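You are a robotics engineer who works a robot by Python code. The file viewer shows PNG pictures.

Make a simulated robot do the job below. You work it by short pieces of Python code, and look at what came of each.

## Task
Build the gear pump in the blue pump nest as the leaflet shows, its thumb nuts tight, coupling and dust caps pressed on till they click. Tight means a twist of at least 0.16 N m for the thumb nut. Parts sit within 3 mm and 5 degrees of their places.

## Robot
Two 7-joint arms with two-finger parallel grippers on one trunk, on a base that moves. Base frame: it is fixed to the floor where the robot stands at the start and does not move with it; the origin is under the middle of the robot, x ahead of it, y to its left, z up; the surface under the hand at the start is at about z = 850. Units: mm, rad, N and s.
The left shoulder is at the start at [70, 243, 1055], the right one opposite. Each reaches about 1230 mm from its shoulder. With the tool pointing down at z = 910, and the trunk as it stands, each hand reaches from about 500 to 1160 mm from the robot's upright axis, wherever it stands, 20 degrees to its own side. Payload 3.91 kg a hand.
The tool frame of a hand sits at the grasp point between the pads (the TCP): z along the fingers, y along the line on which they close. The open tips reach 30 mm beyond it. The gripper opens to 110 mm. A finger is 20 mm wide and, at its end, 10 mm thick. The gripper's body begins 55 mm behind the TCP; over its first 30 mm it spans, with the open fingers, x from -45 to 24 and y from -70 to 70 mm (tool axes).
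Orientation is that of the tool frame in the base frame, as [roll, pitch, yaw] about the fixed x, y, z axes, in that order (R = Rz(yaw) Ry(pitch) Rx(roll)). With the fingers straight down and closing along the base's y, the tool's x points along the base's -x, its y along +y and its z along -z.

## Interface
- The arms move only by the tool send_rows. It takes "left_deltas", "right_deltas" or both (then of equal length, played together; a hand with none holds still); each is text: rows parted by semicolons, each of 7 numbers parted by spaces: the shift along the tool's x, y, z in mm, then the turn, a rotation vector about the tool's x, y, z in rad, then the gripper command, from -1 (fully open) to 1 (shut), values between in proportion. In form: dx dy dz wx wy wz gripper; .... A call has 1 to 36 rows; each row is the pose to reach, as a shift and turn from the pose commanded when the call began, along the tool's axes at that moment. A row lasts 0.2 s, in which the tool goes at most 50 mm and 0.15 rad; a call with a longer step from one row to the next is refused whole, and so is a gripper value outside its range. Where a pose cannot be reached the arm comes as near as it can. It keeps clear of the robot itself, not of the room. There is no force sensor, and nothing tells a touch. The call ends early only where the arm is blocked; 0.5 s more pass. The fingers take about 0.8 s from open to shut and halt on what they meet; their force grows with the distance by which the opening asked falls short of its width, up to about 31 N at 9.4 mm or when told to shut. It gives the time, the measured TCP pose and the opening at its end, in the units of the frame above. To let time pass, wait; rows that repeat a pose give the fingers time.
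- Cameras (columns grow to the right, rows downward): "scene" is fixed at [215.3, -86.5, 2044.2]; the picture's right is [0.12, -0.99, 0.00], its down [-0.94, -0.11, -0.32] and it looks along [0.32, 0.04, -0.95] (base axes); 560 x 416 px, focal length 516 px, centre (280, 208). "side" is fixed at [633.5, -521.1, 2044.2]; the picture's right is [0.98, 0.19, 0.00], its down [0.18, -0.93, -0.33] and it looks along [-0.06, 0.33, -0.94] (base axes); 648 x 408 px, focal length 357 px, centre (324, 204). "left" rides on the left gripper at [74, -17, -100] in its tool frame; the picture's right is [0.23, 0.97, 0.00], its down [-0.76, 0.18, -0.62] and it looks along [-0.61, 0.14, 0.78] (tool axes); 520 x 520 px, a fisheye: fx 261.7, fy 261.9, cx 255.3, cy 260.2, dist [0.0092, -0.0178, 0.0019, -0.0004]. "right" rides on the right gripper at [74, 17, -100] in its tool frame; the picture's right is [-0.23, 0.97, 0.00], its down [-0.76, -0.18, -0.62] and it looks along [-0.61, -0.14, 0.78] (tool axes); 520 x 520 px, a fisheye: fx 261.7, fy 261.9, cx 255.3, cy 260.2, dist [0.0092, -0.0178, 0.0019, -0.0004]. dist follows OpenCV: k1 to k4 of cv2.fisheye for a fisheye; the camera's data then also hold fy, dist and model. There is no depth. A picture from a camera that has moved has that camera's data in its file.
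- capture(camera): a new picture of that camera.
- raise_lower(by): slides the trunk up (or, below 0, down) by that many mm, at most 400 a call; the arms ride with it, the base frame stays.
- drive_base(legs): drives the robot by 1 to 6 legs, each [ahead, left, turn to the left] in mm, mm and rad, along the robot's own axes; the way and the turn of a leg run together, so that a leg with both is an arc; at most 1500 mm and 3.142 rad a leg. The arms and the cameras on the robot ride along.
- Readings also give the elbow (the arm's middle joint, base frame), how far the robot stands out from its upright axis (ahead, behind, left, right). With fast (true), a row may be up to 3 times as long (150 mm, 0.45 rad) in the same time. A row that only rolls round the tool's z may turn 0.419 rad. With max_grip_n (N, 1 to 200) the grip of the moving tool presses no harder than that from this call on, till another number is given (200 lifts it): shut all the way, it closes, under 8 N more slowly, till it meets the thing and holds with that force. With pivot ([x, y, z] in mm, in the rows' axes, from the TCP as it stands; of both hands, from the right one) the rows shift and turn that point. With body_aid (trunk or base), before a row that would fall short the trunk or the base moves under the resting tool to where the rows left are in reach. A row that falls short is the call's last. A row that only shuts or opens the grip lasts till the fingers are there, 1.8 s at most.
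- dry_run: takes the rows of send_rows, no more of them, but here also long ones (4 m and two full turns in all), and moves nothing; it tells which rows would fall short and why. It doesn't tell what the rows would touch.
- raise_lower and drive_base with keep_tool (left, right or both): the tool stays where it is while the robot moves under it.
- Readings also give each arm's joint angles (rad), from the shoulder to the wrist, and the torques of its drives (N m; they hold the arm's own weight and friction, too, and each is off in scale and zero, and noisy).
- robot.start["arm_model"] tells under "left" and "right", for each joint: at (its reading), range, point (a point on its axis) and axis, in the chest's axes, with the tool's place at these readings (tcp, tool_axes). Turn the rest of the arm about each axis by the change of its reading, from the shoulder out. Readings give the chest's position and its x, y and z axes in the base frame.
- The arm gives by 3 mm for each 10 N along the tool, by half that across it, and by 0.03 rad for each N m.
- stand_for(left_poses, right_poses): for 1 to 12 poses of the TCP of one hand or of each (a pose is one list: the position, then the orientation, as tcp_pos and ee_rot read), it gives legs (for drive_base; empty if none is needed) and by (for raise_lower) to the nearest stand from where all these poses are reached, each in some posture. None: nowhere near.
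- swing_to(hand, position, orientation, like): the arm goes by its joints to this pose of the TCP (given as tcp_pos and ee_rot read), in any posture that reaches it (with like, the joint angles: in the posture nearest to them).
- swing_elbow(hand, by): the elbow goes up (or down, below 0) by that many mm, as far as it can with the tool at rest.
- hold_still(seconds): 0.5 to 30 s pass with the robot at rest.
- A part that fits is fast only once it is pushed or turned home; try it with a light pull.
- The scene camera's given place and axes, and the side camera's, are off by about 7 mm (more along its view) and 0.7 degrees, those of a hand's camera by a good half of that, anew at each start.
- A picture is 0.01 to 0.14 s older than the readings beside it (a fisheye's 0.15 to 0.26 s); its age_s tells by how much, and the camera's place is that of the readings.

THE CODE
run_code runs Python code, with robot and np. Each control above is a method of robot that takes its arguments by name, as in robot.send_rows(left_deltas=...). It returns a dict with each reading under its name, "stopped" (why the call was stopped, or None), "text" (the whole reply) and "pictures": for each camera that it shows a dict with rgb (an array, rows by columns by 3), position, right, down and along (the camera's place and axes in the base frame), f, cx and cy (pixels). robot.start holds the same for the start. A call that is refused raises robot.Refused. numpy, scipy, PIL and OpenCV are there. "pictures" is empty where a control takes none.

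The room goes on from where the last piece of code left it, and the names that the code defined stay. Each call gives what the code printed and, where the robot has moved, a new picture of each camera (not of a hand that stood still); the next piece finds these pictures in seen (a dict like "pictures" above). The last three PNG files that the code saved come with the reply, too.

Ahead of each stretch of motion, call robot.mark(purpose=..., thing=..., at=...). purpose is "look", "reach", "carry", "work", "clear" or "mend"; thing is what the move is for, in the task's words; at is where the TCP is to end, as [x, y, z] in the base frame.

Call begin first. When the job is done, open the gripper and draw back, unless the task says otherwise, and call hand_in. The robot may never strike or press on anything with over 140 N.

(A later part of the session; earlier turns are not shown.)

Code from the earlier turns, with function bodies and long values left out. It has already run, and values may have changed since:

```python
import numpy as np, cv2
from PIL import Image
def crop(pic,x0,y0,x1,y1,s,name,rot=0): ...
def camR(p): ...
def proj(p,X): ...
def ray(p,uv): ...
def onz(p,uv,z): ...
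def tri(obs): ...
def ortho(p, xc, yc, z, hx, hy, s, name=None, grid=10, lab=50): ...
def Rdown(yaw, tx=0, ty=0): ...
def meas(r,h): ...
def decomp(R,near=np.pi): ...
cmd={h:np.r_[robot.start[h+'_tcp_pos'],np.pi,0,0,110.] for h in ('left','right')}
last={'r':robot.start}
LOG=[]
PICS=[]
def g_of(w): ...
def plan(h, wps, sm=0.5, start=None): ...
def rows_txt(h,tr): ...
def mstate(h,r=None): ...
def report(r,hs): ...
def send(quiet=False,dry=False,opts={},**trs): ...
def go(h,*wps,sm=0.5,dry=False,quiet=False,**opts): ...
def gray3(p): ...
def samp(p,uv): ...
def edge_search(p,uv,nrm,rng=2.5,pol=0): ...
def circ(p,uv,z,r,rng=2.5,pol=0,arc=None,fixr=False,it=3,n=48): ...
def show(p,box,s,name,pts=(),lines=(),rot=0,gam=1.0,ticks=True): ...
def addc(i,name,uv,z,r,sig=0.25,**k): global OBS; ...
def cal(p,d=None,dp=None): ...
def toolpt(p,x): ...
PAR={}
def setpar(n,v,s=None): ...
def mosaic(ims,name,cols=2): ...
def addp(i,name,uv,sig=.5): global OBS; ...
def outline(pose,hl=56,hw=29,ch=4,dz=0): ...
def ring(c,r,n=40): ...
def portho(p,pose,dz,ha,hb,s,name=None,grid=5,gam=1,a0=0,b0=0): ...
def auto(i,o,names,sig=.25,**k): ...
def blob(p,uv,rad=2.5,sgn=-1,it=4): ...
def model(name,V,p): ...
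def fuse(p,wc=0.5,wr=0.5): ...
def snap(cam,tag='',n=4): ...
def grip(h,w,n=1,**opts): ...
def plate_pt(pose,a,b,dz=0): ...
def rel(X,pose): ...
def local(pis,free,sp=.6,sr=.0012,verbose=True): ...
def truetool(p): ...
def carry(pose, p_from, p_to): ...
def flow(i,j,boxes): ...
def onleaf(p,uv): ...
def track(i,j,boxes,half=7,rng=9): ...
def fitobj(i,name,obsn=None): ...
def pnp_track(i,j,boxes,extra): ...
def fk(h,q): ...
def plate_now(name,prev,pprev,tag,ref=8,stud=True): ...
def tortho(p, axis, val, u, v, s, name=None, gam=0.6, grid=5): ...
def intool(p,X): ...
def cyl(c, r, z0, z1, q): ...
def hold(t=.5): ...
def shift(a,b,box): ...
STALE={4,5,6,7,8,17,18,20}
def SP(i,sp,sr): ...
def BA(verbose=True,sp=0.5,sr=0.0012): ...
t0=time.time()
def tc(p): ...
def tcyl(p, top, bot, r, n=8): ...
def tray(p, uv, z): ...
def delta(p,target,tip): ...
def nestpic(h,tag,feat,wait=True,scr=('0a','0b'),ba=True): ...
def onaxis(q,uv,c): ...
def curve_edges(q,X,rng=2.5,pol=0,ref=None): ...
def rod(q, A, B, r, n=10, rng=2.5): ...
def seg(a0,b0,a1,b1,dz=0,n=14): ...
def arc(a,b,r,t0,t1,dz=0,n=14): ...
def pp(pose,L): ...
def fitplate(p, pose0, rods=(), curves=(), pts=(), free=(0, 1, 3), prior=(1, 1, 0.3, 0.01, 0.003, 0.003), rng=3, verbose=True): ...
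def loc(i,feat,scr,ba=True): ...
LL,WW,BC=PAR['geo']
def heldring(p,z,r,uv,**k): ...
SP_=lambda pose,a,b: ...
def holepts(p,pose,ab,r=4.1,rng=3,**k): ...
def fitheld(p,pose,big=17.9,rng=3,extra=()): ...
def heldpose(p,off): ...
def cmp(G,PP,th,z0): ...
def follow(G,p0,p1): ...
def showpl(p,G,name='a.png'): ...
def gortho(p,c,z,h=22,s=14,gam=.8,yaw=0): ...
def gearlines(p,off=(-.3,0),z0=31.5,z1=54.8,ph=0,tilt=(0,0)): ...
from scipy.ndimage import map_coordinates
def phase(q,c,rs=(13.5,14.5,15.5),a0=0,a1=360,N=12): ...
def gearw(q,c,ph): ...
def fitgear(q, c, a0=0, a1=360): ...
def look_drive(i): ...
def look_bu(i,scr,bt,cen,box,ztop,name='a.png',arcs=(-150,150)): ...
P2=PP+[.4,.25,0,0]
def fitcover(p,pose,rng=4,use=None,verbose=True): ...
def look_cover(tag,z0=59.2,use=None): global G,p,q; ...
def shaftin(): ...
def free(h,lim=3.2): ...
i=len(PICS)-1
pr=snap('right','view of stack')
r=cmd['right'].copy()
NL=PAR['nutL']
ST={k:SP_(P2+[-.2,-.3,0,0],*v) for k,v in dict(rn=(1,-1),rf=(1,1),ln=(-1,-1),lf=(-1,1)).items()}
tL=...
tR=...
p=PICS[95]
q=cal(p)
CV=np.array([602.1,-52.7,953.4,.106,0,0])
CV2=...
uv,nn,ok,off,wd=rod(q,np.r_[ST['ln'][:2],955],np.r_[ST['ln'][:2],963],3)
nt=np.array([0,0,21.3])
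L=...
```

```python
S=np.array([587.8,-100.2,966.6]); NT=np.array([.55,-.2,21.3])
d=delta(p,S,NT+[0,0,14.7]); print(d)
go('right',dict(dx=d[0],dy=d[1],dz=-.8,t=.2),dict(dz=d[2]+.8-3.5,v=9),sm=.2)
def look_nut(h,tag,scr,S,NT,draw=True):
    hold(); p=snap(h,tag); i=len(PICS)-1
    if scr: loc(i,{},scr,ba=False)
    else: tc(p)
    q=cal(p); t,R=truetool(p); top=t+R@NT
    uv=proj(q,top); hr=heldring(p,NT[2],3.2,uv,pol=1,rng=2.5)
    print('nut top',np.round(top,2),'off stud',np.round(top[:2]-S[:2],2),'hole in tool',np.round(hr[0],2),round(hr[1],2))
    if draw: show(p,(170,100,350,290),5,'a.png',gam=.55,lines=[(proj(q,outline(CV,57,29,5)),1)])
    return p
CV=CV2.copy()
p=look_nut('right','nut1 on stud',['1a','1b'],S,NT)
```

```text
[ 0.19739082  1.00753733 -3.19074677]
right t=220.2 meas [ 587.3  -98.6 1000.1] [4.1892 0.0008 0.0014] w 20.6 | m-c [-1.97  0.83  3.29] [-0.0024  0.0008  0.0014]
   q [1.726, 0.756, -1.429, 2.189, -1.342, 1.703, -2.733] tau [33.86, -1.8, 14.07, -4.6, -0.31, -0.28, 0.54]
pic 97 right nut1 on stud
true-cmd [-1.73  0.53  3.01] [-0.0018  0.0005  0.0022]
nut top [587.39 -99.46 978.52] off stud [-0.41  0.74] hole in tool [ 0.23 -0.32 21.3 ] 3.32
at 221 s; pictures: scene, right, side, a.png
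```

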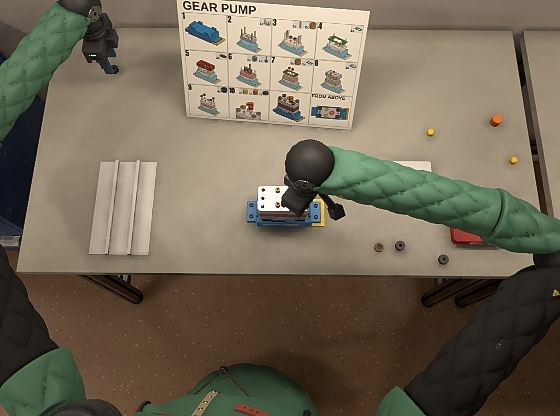

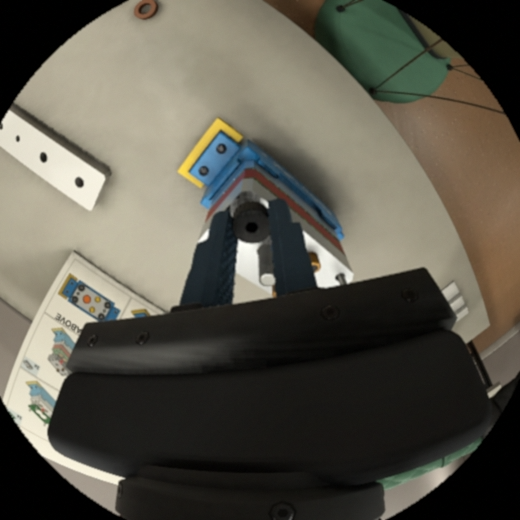

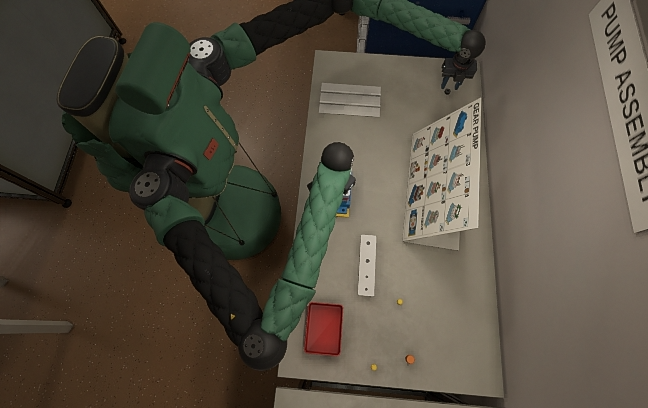

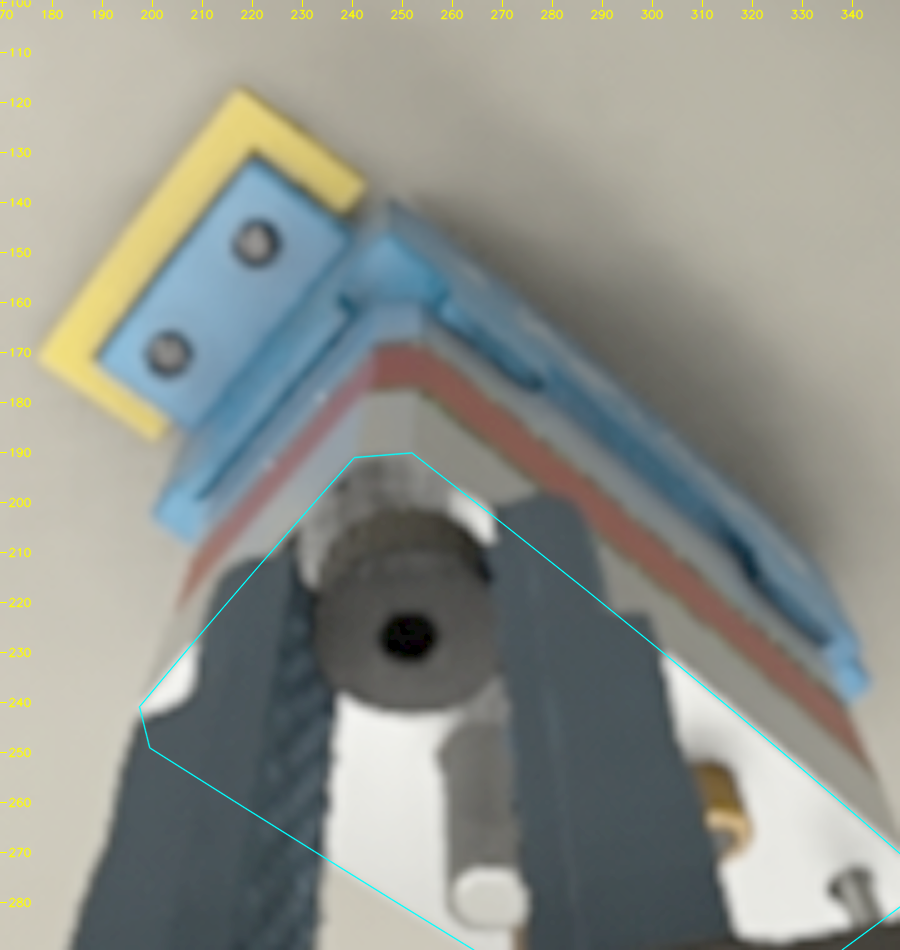

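```python
go('right',dict(dx=.3,dy=-.6,dz=-2.2,v=8),sm=.2)
p=look_nut('right','nut1 pressed',['1a','1b'],S,NT,draw=False)
```

```text
right t=221.5 meas [ 587.4 -100.5  997.6] [4.1892 0.0013 0.0022] w 20.6 | m-c [-2.17 -0.47  2.99] [-0.0024  0.0013  0.0022]
   q [1.721, 0.757, -1.431, 2.189, -1.347, 1.7, -2.735] tau [35.08, -2.05, 15.84, -4.71, -0.18, 0.05, 0.46]
pic 98 right nut1 pressed
true-cmd [-1.82  0.47  3.03] [-0.0018  0.0013  0.0022]
nut top [ 587.6  -100.11  976.34] off stud [-0.2   0.09] hole in tool [ 0.24 -0.33 21.3 ] 3.32
at 222 s; pictures: scene, side
```

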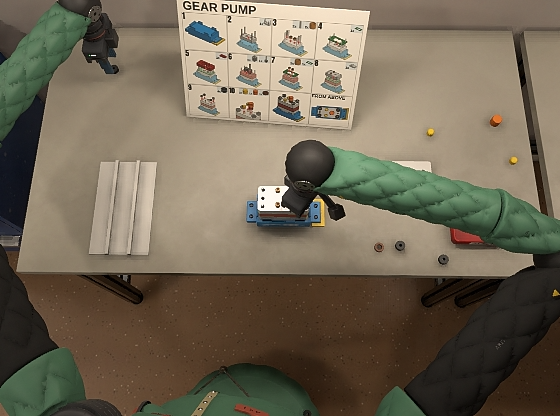

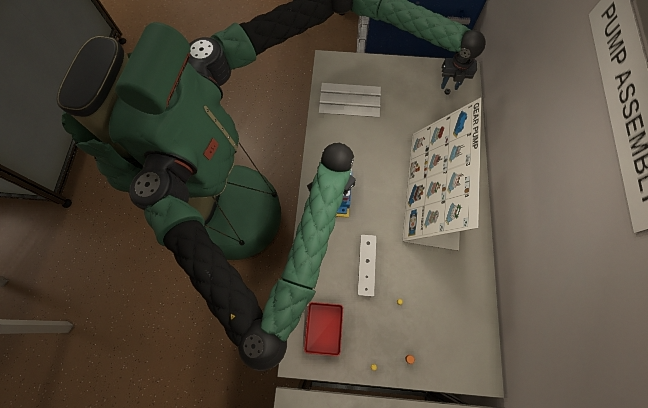

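```python
go('right',dict(dz=-5,v=10),sm=.2)
p=look_nut('right','nut1 pressed 2',['1a','1b'],S,NT,draw=False)
```

```text
right t=223.2 meas [587.2 -99.7 992.6] [4.1892 0.003  0.0012] w 21.0 | m-c [-2.37  0.33  2.99] [-0.0024  0.003   0.0012]
   q [1.714, 0.759, -1.433, 2.194, -1.356, 1.695, -2.735] tau [34.73, -2.53, 13.62, -3.42, 0.35, 0.36, 0.42]
pic 99 right nut1 pressed 2
true-cmd [-1.74  0.27  3.45] [-0.0026  0.0034  0.0005]
nut top [ 587.72 -100.27  971.76] off stud [-0.08 -0.07] hole in tool [ 0.25 -0.33 21.3 ] 3.34
at 224 s; pictures: scene, right, side
```

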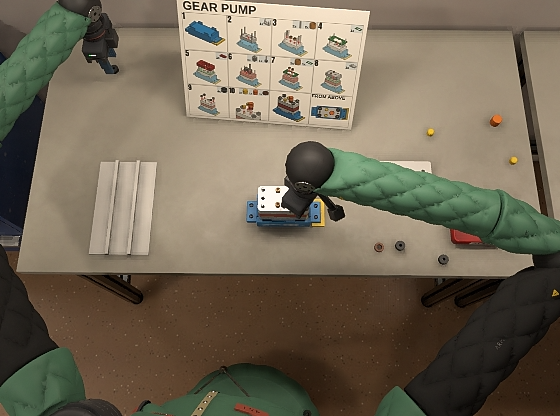

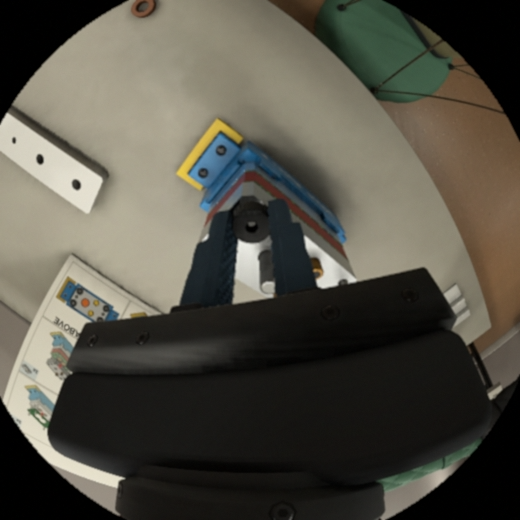

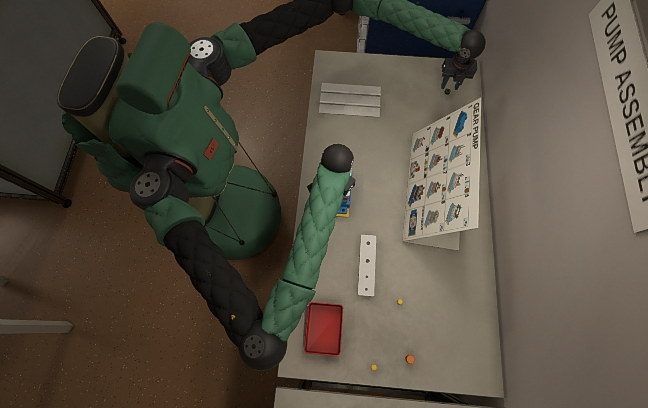

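```python
def turn(h,ang,dz,NT,om=1.6,sm=.2,quiet=False,**opts):
    # turn about the nut's axis
    t=plan(h,[dict(dyaw=ang,dz=dz,om=om)],sm=sm); q0=cmd[h]
    o0=Rdown(*q0[3:6])@np.r_[NT[:2],0]
    for r in t: r[:3]+=o0-Rdown(*r[3:6])@np.r_[NT[:2],0]
    return send(quiet=quiet,opts=opts,**{h:t})
robot.mark(purpose='work',thing='first thumb nut',at=[S[0],S[1],990])
turn('right',-1.57,-.9,NT)
p=snap('right','nut1 quarter'); show(p,(170,100,350,290),5,'a.png',gam=.55)
```

```text
right t=225.3 meas [ 587.6 -101.1  991.2] [ 2.615   0.0012 -0.003 ] w 20.8 | m-c [-2.45 -0.39  2.49] [-0.0066  0.0012 -0.003 ]
   q [1.799, 0.764, -1.536, 2.194, -1.335, 1.628, -1.176] tau [33.25, -4.73, 13.47, -4.37, -0.34, -0.97, 0.47]
pic 100 right nut1 quarter
at 225 s; pictures: scene, right, side, a.png
```

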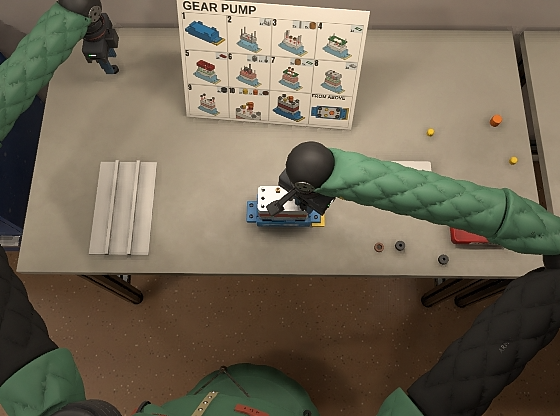

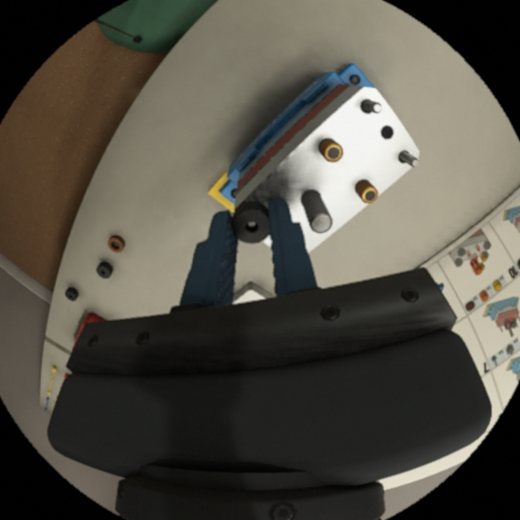

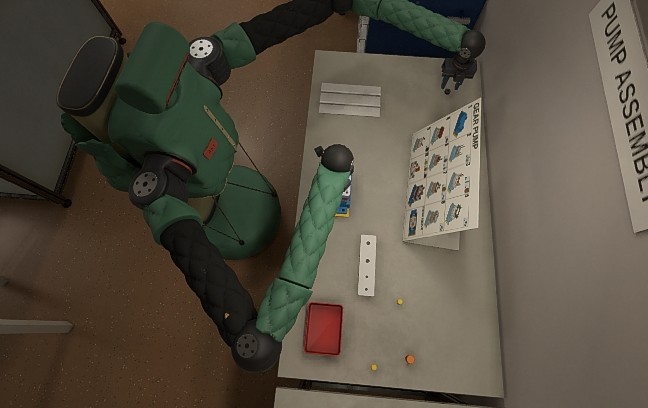

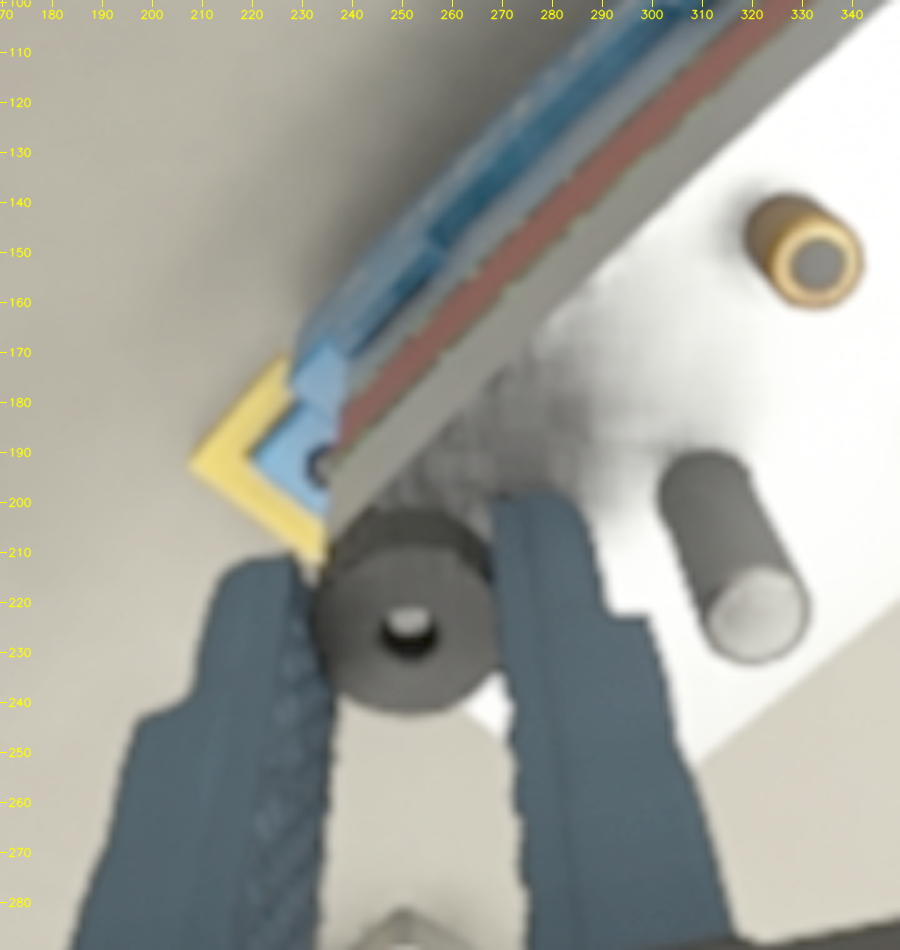

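```python
def holeprof(ps,u0=251.3):
    for p in ps:
        g=p['rgb'].astype(float).mean(2); v=np.arange(219,234,.25); pr=np.mean([map_coordinates(g,[v,np.full(len(v),u0+du)],order=3) for du in(-1,0,1)],0)
        k=np.argmax(pr[:32]); m=k+np.argmin(pr[k:]); th=(pr[k]+pr[m])/2; j=k+np.argmax(pr[k:]<th); e=v[j-1]+.25*(pr[j-1]-th)/(pr[j-1]-pr[j])
        print(p['tag'],'edge %.2f'%e,np.round(pr[::4]).astype(int))
turn('right',-1.57,-.6,NT)
p=snap('right','nut1 half')
holeprof(PICS[-3:])
Image.fromarray(np.hstack([show(x,(230,200,275,250),9,None,gam=.5) for x in PICS[-3:]])).save('a.png')
```

```text
right t=226.9 meas [ 586.4 -102.6  990.4] [ 1.052  -0.0043  0.0006] w 20.8 | m-c [-2.97 -1.42  2.29] [ 0.0004 -0.0043  0.0006]
   q [1.909, 0.764, -1.653, 2.194, -1.293, 1.555, 0.365] tau [33.86, -3.33, 14.88, -6.57, -0.76, -0.09, 0.39]
pic 101 right nut1 half
nut1 pressed 2 edge 225.93 [31 32 46 71 85 84 71 40 10  0  0  0  4 18 33]
nut1 quarter edge 225.94 [ 44  45  62  93 109 108  92  55  16   3   5   6  16  32  47]
nut1 half edge 225.95 [23 23 23 27 30 30 27 16  5  3  3  4 10 20 27]
at 227 s; pictures: scene, right, side, a.png
```

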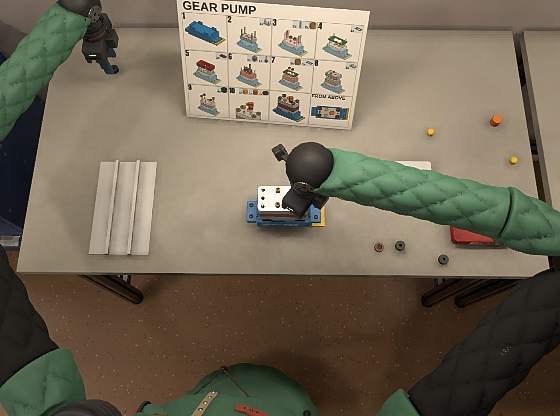

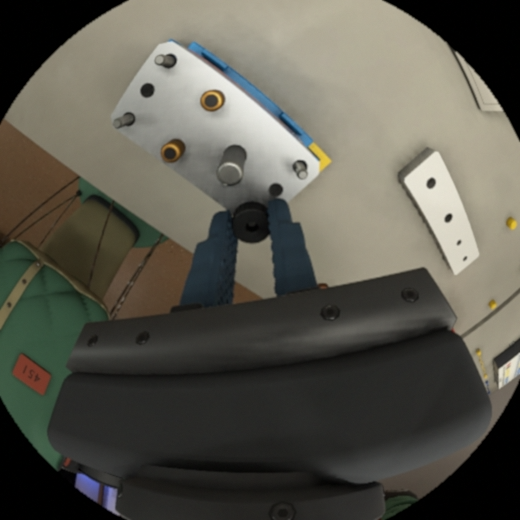

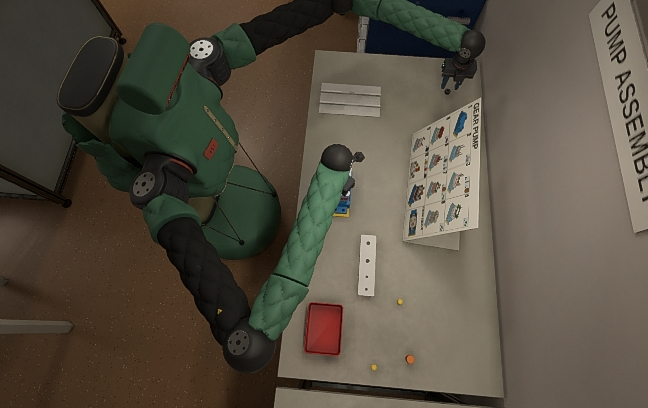

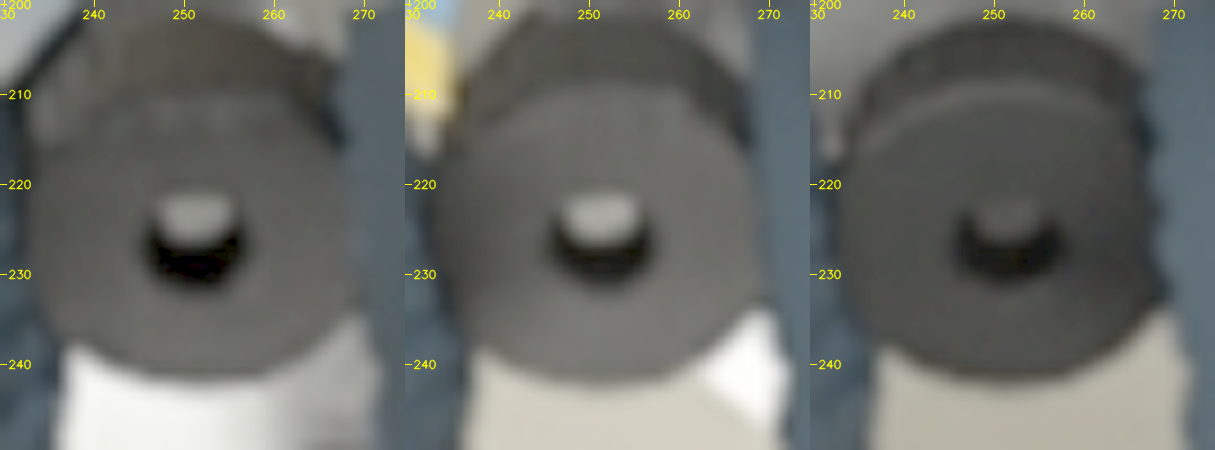

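```python
def fitcv(p,pose,feats,rng=4,free=(0,1,2,3),verbose=True):
    F=dict(pn=(-13,-17,12,3.2,1),pf=(-13,17,12,3.2,1),dl=(-LL,0,0,4.1,1),dr=(LL,0,0,4.1,1))
    pose=np.array(pose,float); q=cal(p)
    for it in range(3):
        pts=[]
        for k in feats:
            a,b,z,r,pol=F[k]; X=plate_pt(pose,a,b,z); c=circ(q,X,X[2],r,rng=rng if it==0 else 1.5,pol=pol); pts.append(((a,b,z),c['uv'],.15))
        pose=fitplate(p,pose,pts=pts,free=free,prior=(3,3,3,.02,.004,.004),verbose=verbose and it==2)
    return pose
for i,f in ((100,['pn','pf','dl']),(101,['pn','pf','dl','dr'])):
    p=PICS[i]; tc(p); C_=fitcv(p,CV,f,free=range(6)); t,R=truetool(p); nt_=t+R@NT
    print('nut top rel cover',np.round(rel(nt_,C_),2), 'cover in tool',intool(p,plate_pt(C_,LL,-WW)))
    print(heldring(p,21.3,11,(251.4,226.),pol=0,rng=2.5,arc=(np.degrees(p['cmd'][3])+130,np.degrees(p['cmd'][3])+230),fixr=True))
p=PICS[99]; print(heldring(p,21.3,11,(251.4,226.),pol=0,rng=2.5,arc=(np.degrees(p['cmd'][3])+130,np.degrees(p['cmd'][3])+230),fixr=True))
p=PICS[95]; print(heldring(p,21.3,11,(251.4,226.),pol=0,rng=2.5,arc=(np.degrees(p['cmd'][3])+130,np.degrees(p['cmd'][3])+230),fixr=True))
```

```text
true-cmd [-1.54 -0.45  2.82] [-0.0063  0.0001 -0.0029]
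pose [604.286 -53.831 953.439   0.072  -0.004  -0.001] +- [0.246 0.086 0.442 0.003 0.004 0.004] [[-0.0, -0.07], [0.07, 0.05], [-0.08, 0.03]]
nut top rel cover [ 45.93 -19.64  16.79] cover in tool [ 0.45646428 -0.17584431 37.92074092]
(array([ 0.73199787, -0.38545402, 21.29991958]), 11, 0.03512344737312745)
true-cmd [-2.78 -0.79  2.99] [ 0.0016 -0.0048  0.0007]
pose [603.327 -54.166 952.883   0.082  -0.002   0.003] +- [0.079 0.049 0.206 0.002 0.003 0.005] [[-0.0, 0.13], [-0.12, 0.02], [0.1, -0.13], [0.02, -0.03]]
nut top rel cover [ 45.81 -20.46  16.92] cover in tool [ 1.04221951  0.6439726  38.09696722]
(array([ 0.76696685, -0.26674227, 21.30027799]), 11, 0.03485788905937189)
(array([ 0.76823823, -0.09966163, 21.30029634]), 11, 0.04355686362394977)
(array([ 0.87183094, -0.22965987, 21.29948792]), 11, 0.050980613974929284)
at 227 s; pictures: none, as the robot has not moved
```

```python
def turn(h,ang,dz,NT,om=1.6,sm=.2,quiet=False,dx=0,dy=0,**opts):
    t=plan(h,[dict(dyaw=ang,dz=dz,dx=dx,dy=dy,om=om)],sm=sm); q0=cmd[h]
    o0=Rdown(*q0[3:6])@np.r_[NT[:2],0]
    for r in t: r[:3]+=o0-Rdown(*r[3:6])@np.r_[NT[:2],0]
    return send(quiet=quiet,opts=opts,**{h:t})
NT=np.array([.7,-.2,21.3])
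r=turn('right',-1.3,-1.0,NT,dx=.4,dy=.8)
p=snap('right','nut1 0.7')
if r['right_joint torques'][6]<.75:
    r=turn('right',-1.2,-.5,NT)
    p=snap('right','nut1 0.9')
holeprof(PICS[-4:])
Image.fromarray(np.hstack([show(x,(230,200,275,250),9,None,gam=.5) for x in PICS[-3:]])).save('a.png')
show(PICS[-2],(0,0,520,520),2,'b.png',gam=.7)
```

```text
right t=228.5 meas [586.4 -99.  990.8] [-0.252  -0.0035  0.0009] w 20.8 | m-c [-2.82  0.7   3.69] [-0.0036 -0.0035  0.0009]
   q [2.004, 0.75, -1.761, 2.192, -1.26, 1.482, 1.651] tau [32.51, -7.3, 14.16, -8.58, -1.02, -0.61, 0.43]
pic 102 right nut1 0.7
right t=229.8 meas [588.6 -99.3 990.6] [-1.446  -0.0055  0.0039] w 20.8 | m-c [-1.06 -0.29  3.99] [ 0.0024 -0.0055  0.0039]
   q [2.103, 0.728, -1.876, 2.187, -1.22, 1.405, 2.817] tau [30.56, -7.94, 12.47, -8.23, -0.94, -0.99, 0.22]
pic 103 right nut1 0.9
nut1 quarter edge 225.94 [ 44  45  62  93 109 108  92  55  16   3   5   6  16  32  47]
nut1 half edge 225.95 [23 23 23 27 30 30 27 16  5  3  3  4 10 20 27]
nut1 0.7 edge 226.14 [37 37 36 39 42 42 38 25 10  4  3  3  7 17 25]
nut1 0.9 edge 226.41 [ 39  42  62  98 119 124 114  80  39  12   3   3  11  25  40]
at 230 s; pictures: scene, right, side, a.png, b.png
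```

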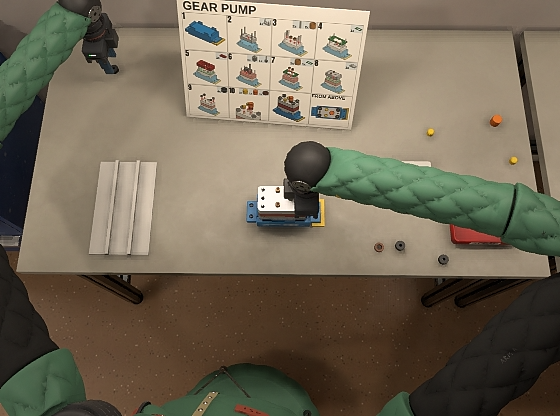

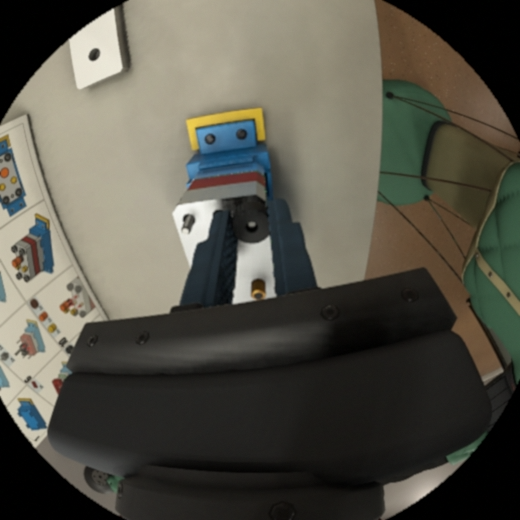

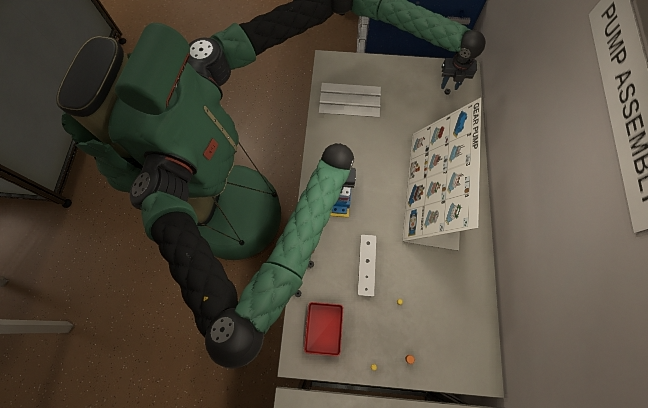

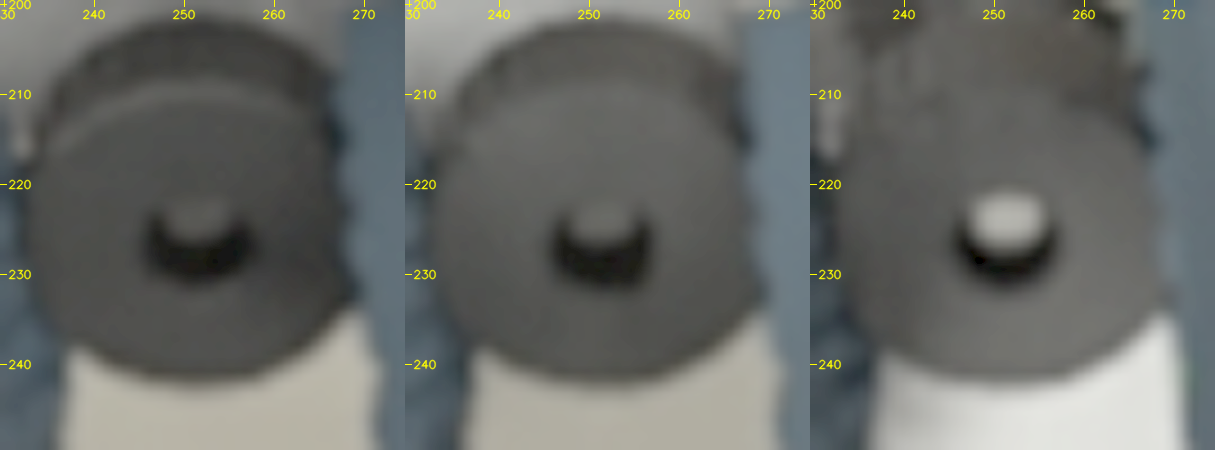

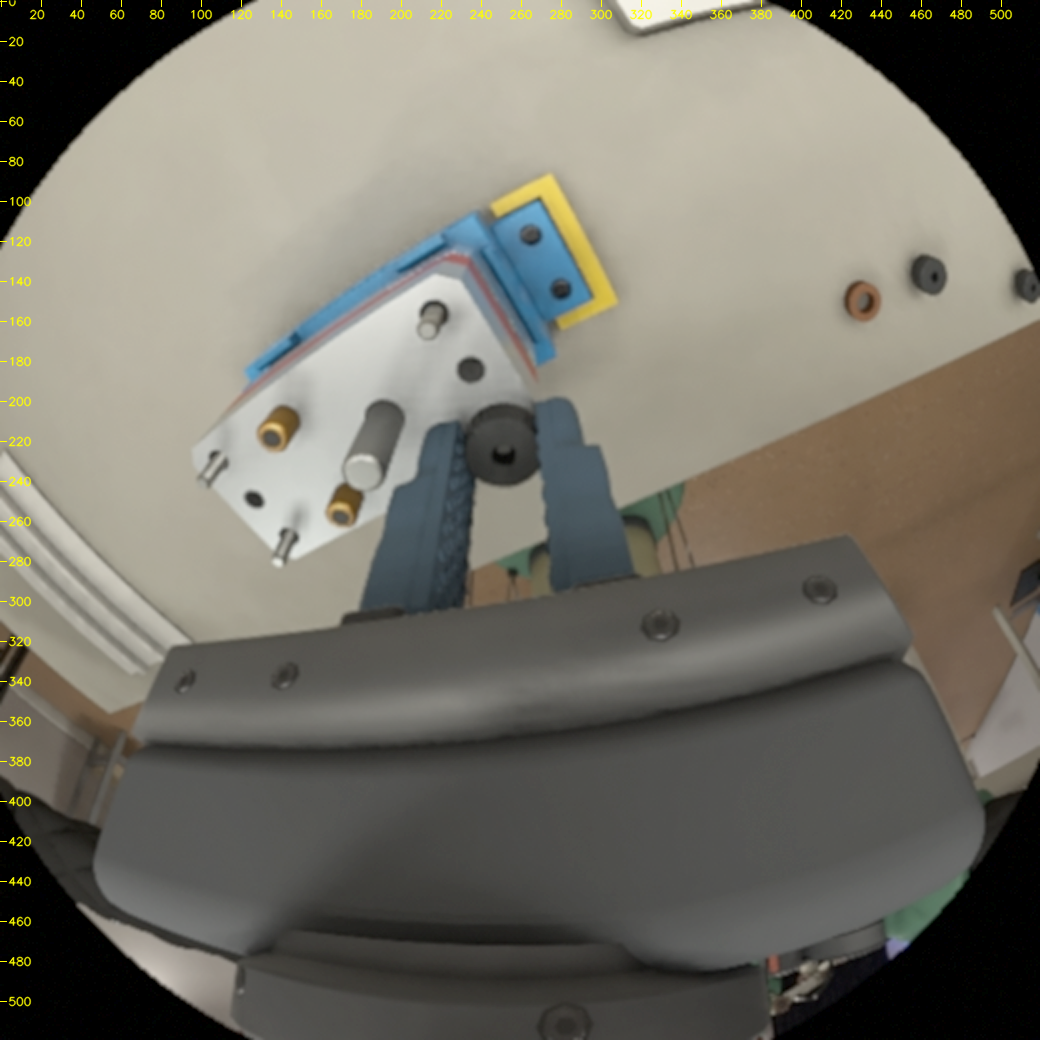

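```python
def tq(h,n=16):
    T=[robot.capture(camera='scene')[h+'_joint torques'] for _ in range(n)]; T=np.array(T); print(h,'tau',np.round(T.mean(0),2),'sd',np.round(T.std(0),2)); return T.mean(0)
t0=last['r']['time']; tq('right'); tq('left'); print(robot.capture(camera='scene')['time']-t0)
for i,f in ((102,['pn','pf','dl','dr']),):
    p=PICS[i]; loc(i,{},['1a','1b'],ba=False); C_=fitcv(p,np.r_[603.3,-53.5,953.4,.085,0,0],f,free=range(6)); t,R=truetool(p); nt_=t+R@NT
    print('nut top rel cover',np.round(rel(nt_,C_),2), nt_)
loc(103,{},['1a','1b'],ba=False); t,R=truetool(PICS[103]); print(t+R@NT)
show(PICS[103],(165,100,295,250),8,'a.png',gam=.5)
print(robot.start['arm_model']['right'])
```

```text
Traceback (most recent call last):
  File "code128", line 3, in <module>
    t0=last['r']['time']; tq('right'); tq('left'); print(robot.capture(camera='scene')['time']-t0)
                          ~~^^^^^^^^^
  File "code128", line 2, in tq
    T=[robot.capture(camera='scene')[h+'_joint torques'] for _ in range(n)]; T=np.array(T); print(h,'tau',np.round(T.mean(0),2),'sd',np.round(T.std(0),2)); return T.mean(0)
       ~~~~~~~~~~~~~~~~~~~~~~~~~~~~~^^^^^^^^^^^^^^^^^^^^
KeyError: 'right_joint torques'
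at 230 s; pictures: none, as the robot has not moved
```

```python
c=robot.capture(camera='scene'); print([k for k in c]); print(c['text'][:600])
for i,f in ((102,['pn','pf','dl','dr']),):
    p=PICS[i]; loc(i,{},['1a','1b'],ba=False); C_=fitcv(p,np.r_[603.3,-53.5,953.4,.085,0,0],f,free=range(6)); t,R=truetool(p); nt_=t+R@NT
    print('nut top rel cover',np.round(rel(nt_,C_),2), nt_)
loc(103,{},['1a','1b'],ba=False); t,R=truetool(PICS[103]); print(t+R@NT)
show(PICS[103],(165,100,295,250),8,'a.png',gam=.5)
am=robot.start['arm_model']['right']; print(am)
A=np.array([[l[1]['right_joint angles'][6],l[1]['right_joint torques'][6],l[1]['left_joint angles'][6],l[1]['left_joint torques'][6]] for l in LOG if 'right_joint torques' in l[1]])
print(A[:-12,1].mean(),A[:-12,1].std(),A[:,3].mean(),A[:,3].std()); print(A[-14:])
```

```text
['stopped', 'text', 'taken', 'pictures']
taken
true-cmd [-1.09  0.9   3.76] [-0.0037 -0.0025  0.0005]
pose [605.193 -53.342 952.697   0.086   0.002  -0.069] +- [0.139 0.169 0.284 0.003 0.004 0.007] [[-0.37, -0.09], [-0.07, -0.11], [1.69, 0.38], [0.07, 0.04]]
nut top rel cover [ 43.91 -20.2   16.87] [588.84401057 -98.83133362 969.56960768]
true-cmd [0.69 0.96 4.85] [ 0.0027 -0.0042  0.0015]
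[590.60200249 -98.80934217 970.16437411]
{'at': [1.60274, 0.7182, -1.13132, 1.75388, -1.46433, 2.01359, -2.07816], 'range': [[-1.15192, 2.96706], [-0.40143, 2.56563], [-2.56563, 2.56563], [0.03491, 2.51327], [-2.86234, 2.86234], [-2.00713, 2.00713], [-3.00197, 3.00197]], 'point': [[58.8, -156.6, 1.3], [58.8, -243.2, 1.2], [180.9, -350.0, 6.3], [487.1, -573.8, 35.0], [587.2, -467.1, 109.1], [733.3, -199.1, 257.6], [734.4, -199.1, 202.6]], 'axis': [[0.0, -1.0, -0.0007], [0.0424, 0.0007, -0.9991], [0.7523, -0.658, 0.0315], [-0.3181, -0.321, 0.8921], [0.4303, 0.7896, 0.4375], [-0.8738, 0.4859, -0.0176], [0.0203, 0.0002, -0.9998]], 'slides': [False, False, False, False, False, False, False], 'tcp': [737.1, -199.0, 67.6], 'tool_axes': [[-0.9998, 0.0, -0.0203], [0.0, 1.0, 0.0002], [0.0203, 0.0002, -0.9998]]}
0.4969333333333333 0.057584102744497885 0.23339506172839508 0.059016252001502366
[[-2.129  0.42   0.129  0.13 ]
 [-2.131  0.43   0.129  0.15 ]
 [-2.738  0.61  -1.023  0.25 ]
 [-2.738  0.55  -1.023  0.36 ]
 [-2.733  0.54  -1.023  0.19 ]
 [-2.735  0.52  -1.023  0.24 ]
 [-2.735  0.46  -1.023  0.22 ]
 [-2.735  0.48  -1.023  0.22 ]
 [-2.735  0.42  -1.023  0.23 ]
 [-2.735  0.52  -1.021  0.22 ]
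 [-1.176  0.47  -1.023  0.16 ]
 [ 0.365  0.39  -1.023  0.28 ]
 [ 1.651  0.43  -1.025  0.15 ]
 [ 2.817  0.22  -1.025  0.21 ]]
at 230 s; pictures: a.png
```

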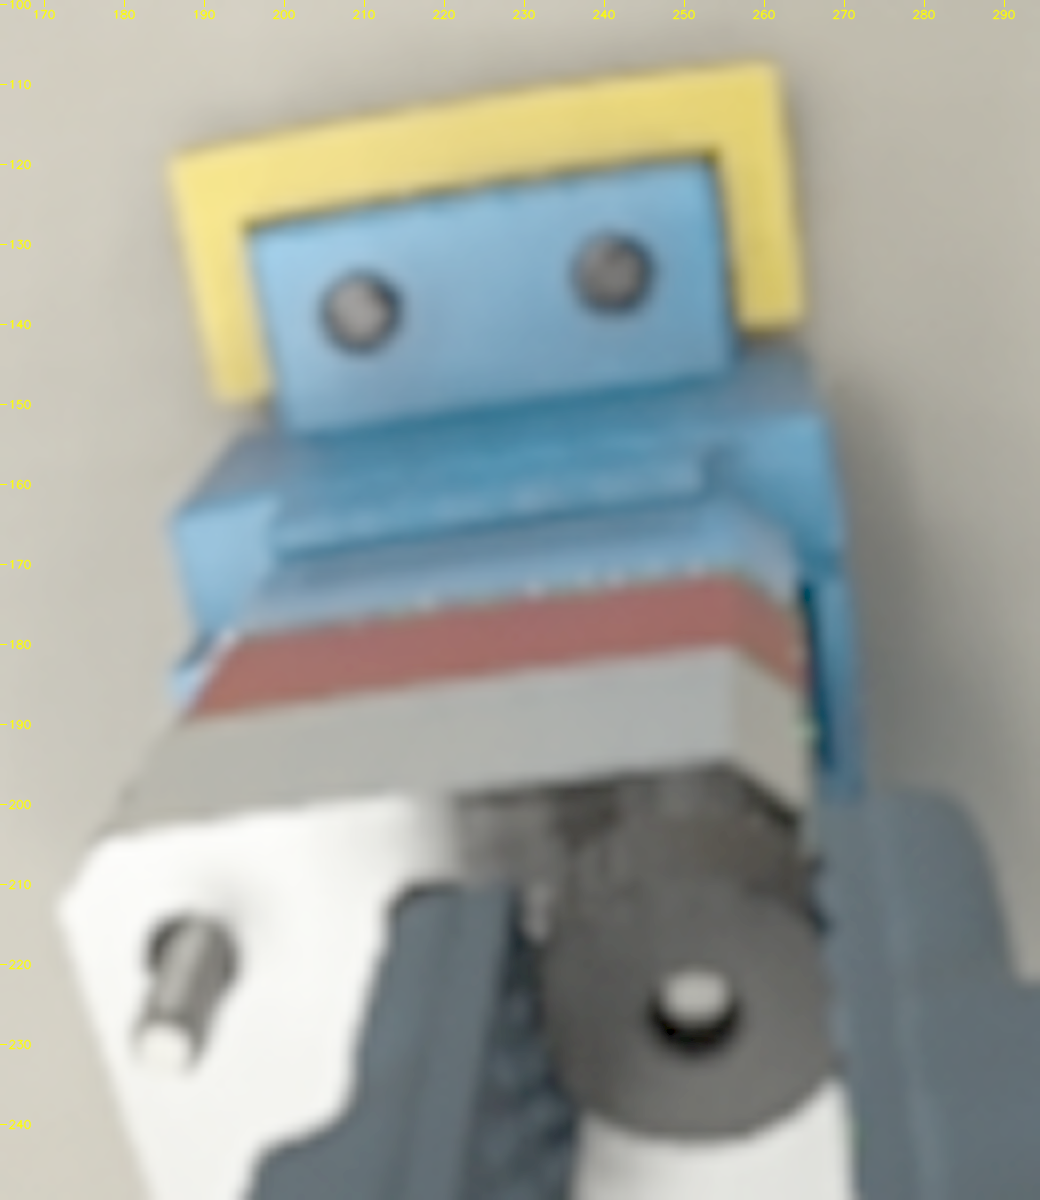

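```python
for k in range(2): hold(); report(last['r'],['right'])
p=snap('right','nut1 0.9 rest'); i=len(PICS)-1; loc(i,{},['1a','1b'],ba=False); t,R=truetool(p); print(t+R@NT); holeprof([p])
q=cal(p)
Pn=np.r_[603.3,-52.5,907.4,.09]
L=[proj(q,outline(np.r_[Pn[:2],z,Pn[3]],57,29,5))[24:64] for z in (907.4,929.5,953.4)]+[(proj(q,outline(PAR['n'],62.9,34.7,.1)),1)]
show(p,(165,100,295,250),8,'a.png',gam=.5,lines=[proj(q,outline(np.r_[Pn[:2],z,Pn[3]],57,29,5)) for z in (907.4,929.5,953.4)]+[(proj(q,outline(PAR['n'],62.9,34.7,.1)),1)]+[(l,2) for l in cyl(SP_(Pn,1,1),3,953.4,966.6,q)])
```

```text
right t=230.3 meas [588.7 -99.2 990.6] [-1.448  -0.0055  0.0039] w 20.8 | m-c [-0.96 -0.19  3.99] [ 0.0004 -0.0055  0.0039]
   q [2.105, 0.728, -1.876, 2.187, -1.218, 1.407, 2.817] tau [30.32, -8.24, 12.57, -8.05, -0.9, -0.83, 0.41]
right t=230.8 meas [588.7 -99.2 990.6] [-1.448  -0.0055  0.0039] w 20.8 | m-c [-0.96 -0.19  3.99] [ 0.0004 -0.0055  0.0039]
   q [2.105, 0.728, -1.876, 2.187, -1.22, 1.407, 2.817] tau [30.23, -9.03, 12.24, -7.8, -0.93, -0.88, 0.4]
pic 104 right nut1 0.9 rest
true-cmd [-1.59 -0.1   4.46] [ 0.0007 -0.0055  0.0028]
[588.29191525 -99.89316921 969.76788073]
nut1 0.9 rest edge 226.54 [ 42  45  76 125 154 160 148 108  58  19   2   3  11  27  44]
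at 231 s; pictures: scene, side, a.png
```

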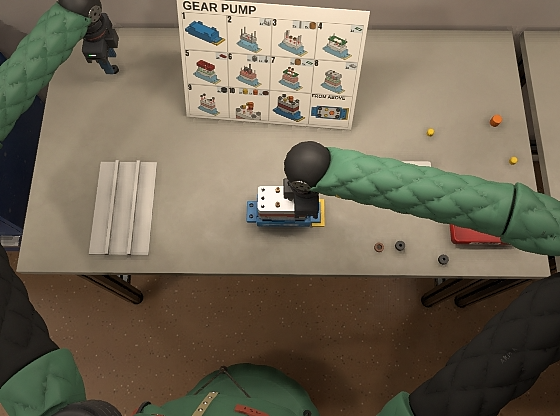

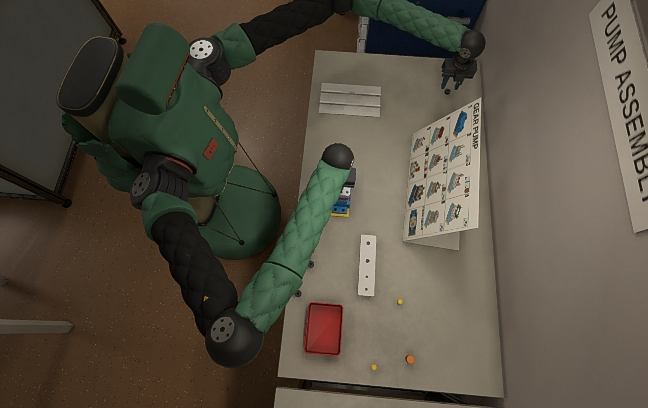

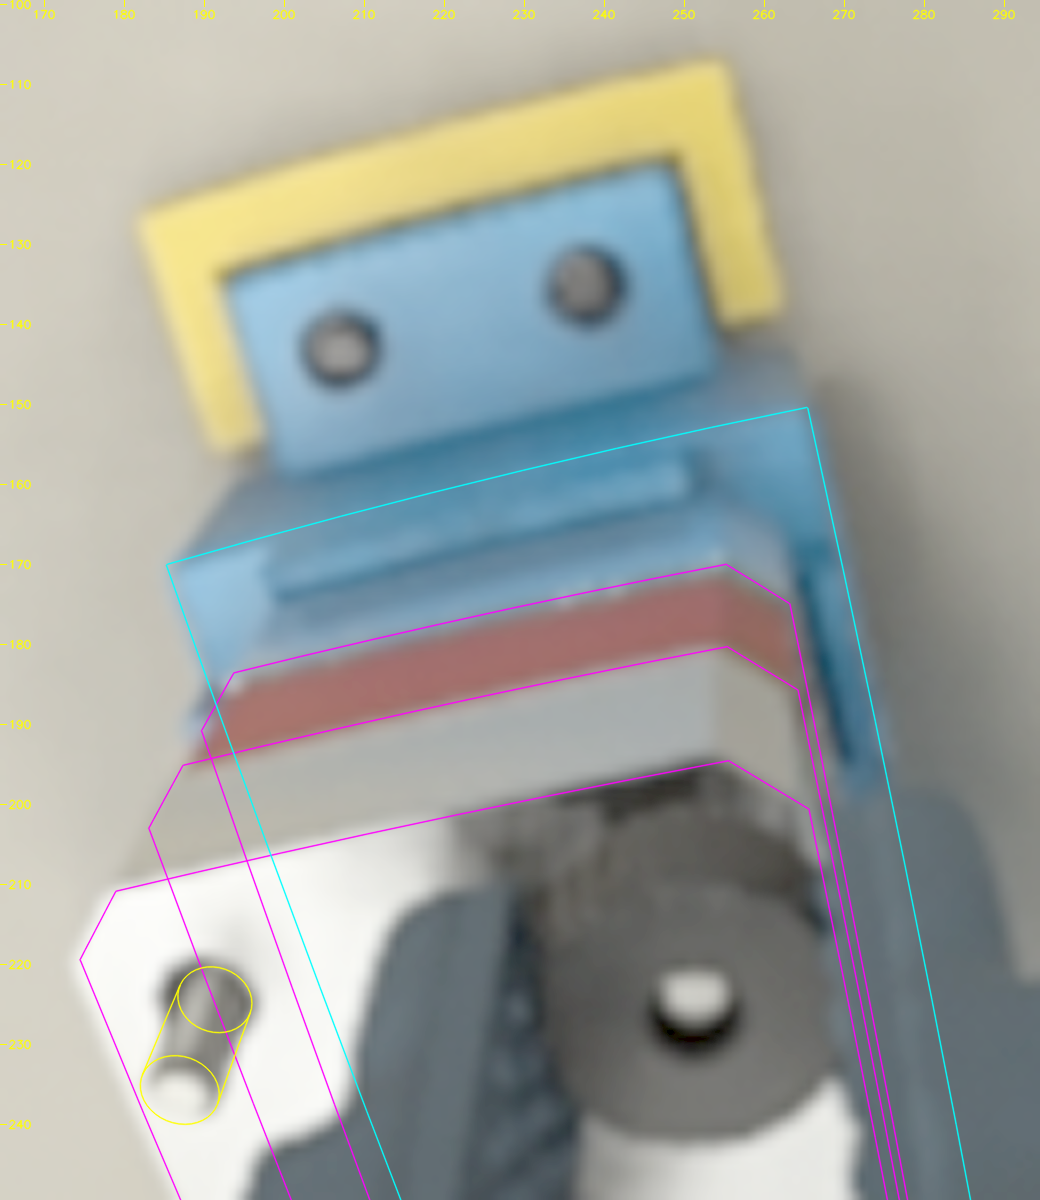

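```python
STALE|={100,101,102,103} if isinstance(STALE,set) else set()
def rewind(h,ang,NT,w=30,dz=0,dx=0,dy=0,om=2.05):
    q0=cmd[h].copy(); q0[6]=w
    t=plan(h,[dict(dyaw=ang,dz=dz,dx=dx,dy=dy,om=om)],sm=.2,start=q0)
    o0=Rdown(*q0[3:6])@np.r_[NT[:2],0]
    for r in t: r[:3]+=o0-Rdown(*r[3:6])@np.r_[NT[:2],0]
    return send(**{h:np.vstack([q0,t])})
rewind('right',5.55,NT,dz=1.0,dy=-.5)
hold(); p=snap('right','nut1 rewound'); i=len(PICS)-1; loc(i,{},['1a','1b'],ba=False); q=cal(p)
c=circ(q,np.array([588.3,-99.9,969.8]),969.8,11,pol=1,rng=3,arc=(np.degrees(p['cmd'][3])+110,np.degrees(p['cmd'][3])+250)); print(c['c'],c['r'],intool(p,c['c']))
holeprof([p]); show(p,(200,160,310,270),8,'a.png',gam=.5)
```

```text
right t=234.7 meas [588.5 -99.2 990.1] [4.1072 0.0009 0.0013] w 29.6 | m-c [-1.68  0.29  2.49] [0.0056 0.0009 0.0013]
   q [1.716, 0.757, -1.44, 2.192, -1.358, 1.691, -2.653] tau [35.27, -2.65, 15.49, -4.3, -0.45, 0.09, 0.65]
pic 105 right nut1 rewound
true-cmd [-1.43  0.37  2.47] [0.0029 0.001  0.0014]
[588.730411   -99.96793776 969.8       ] 11.014093193894658 [ 0.71233717 -0.49701645 20.2779088 ]
nut1 rewound edge 227.56 [30 30 32 47 74 94 99 92 67 35  9  0  1  3 14]
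at 235 s; pictures: scene, right, side, a.png
```

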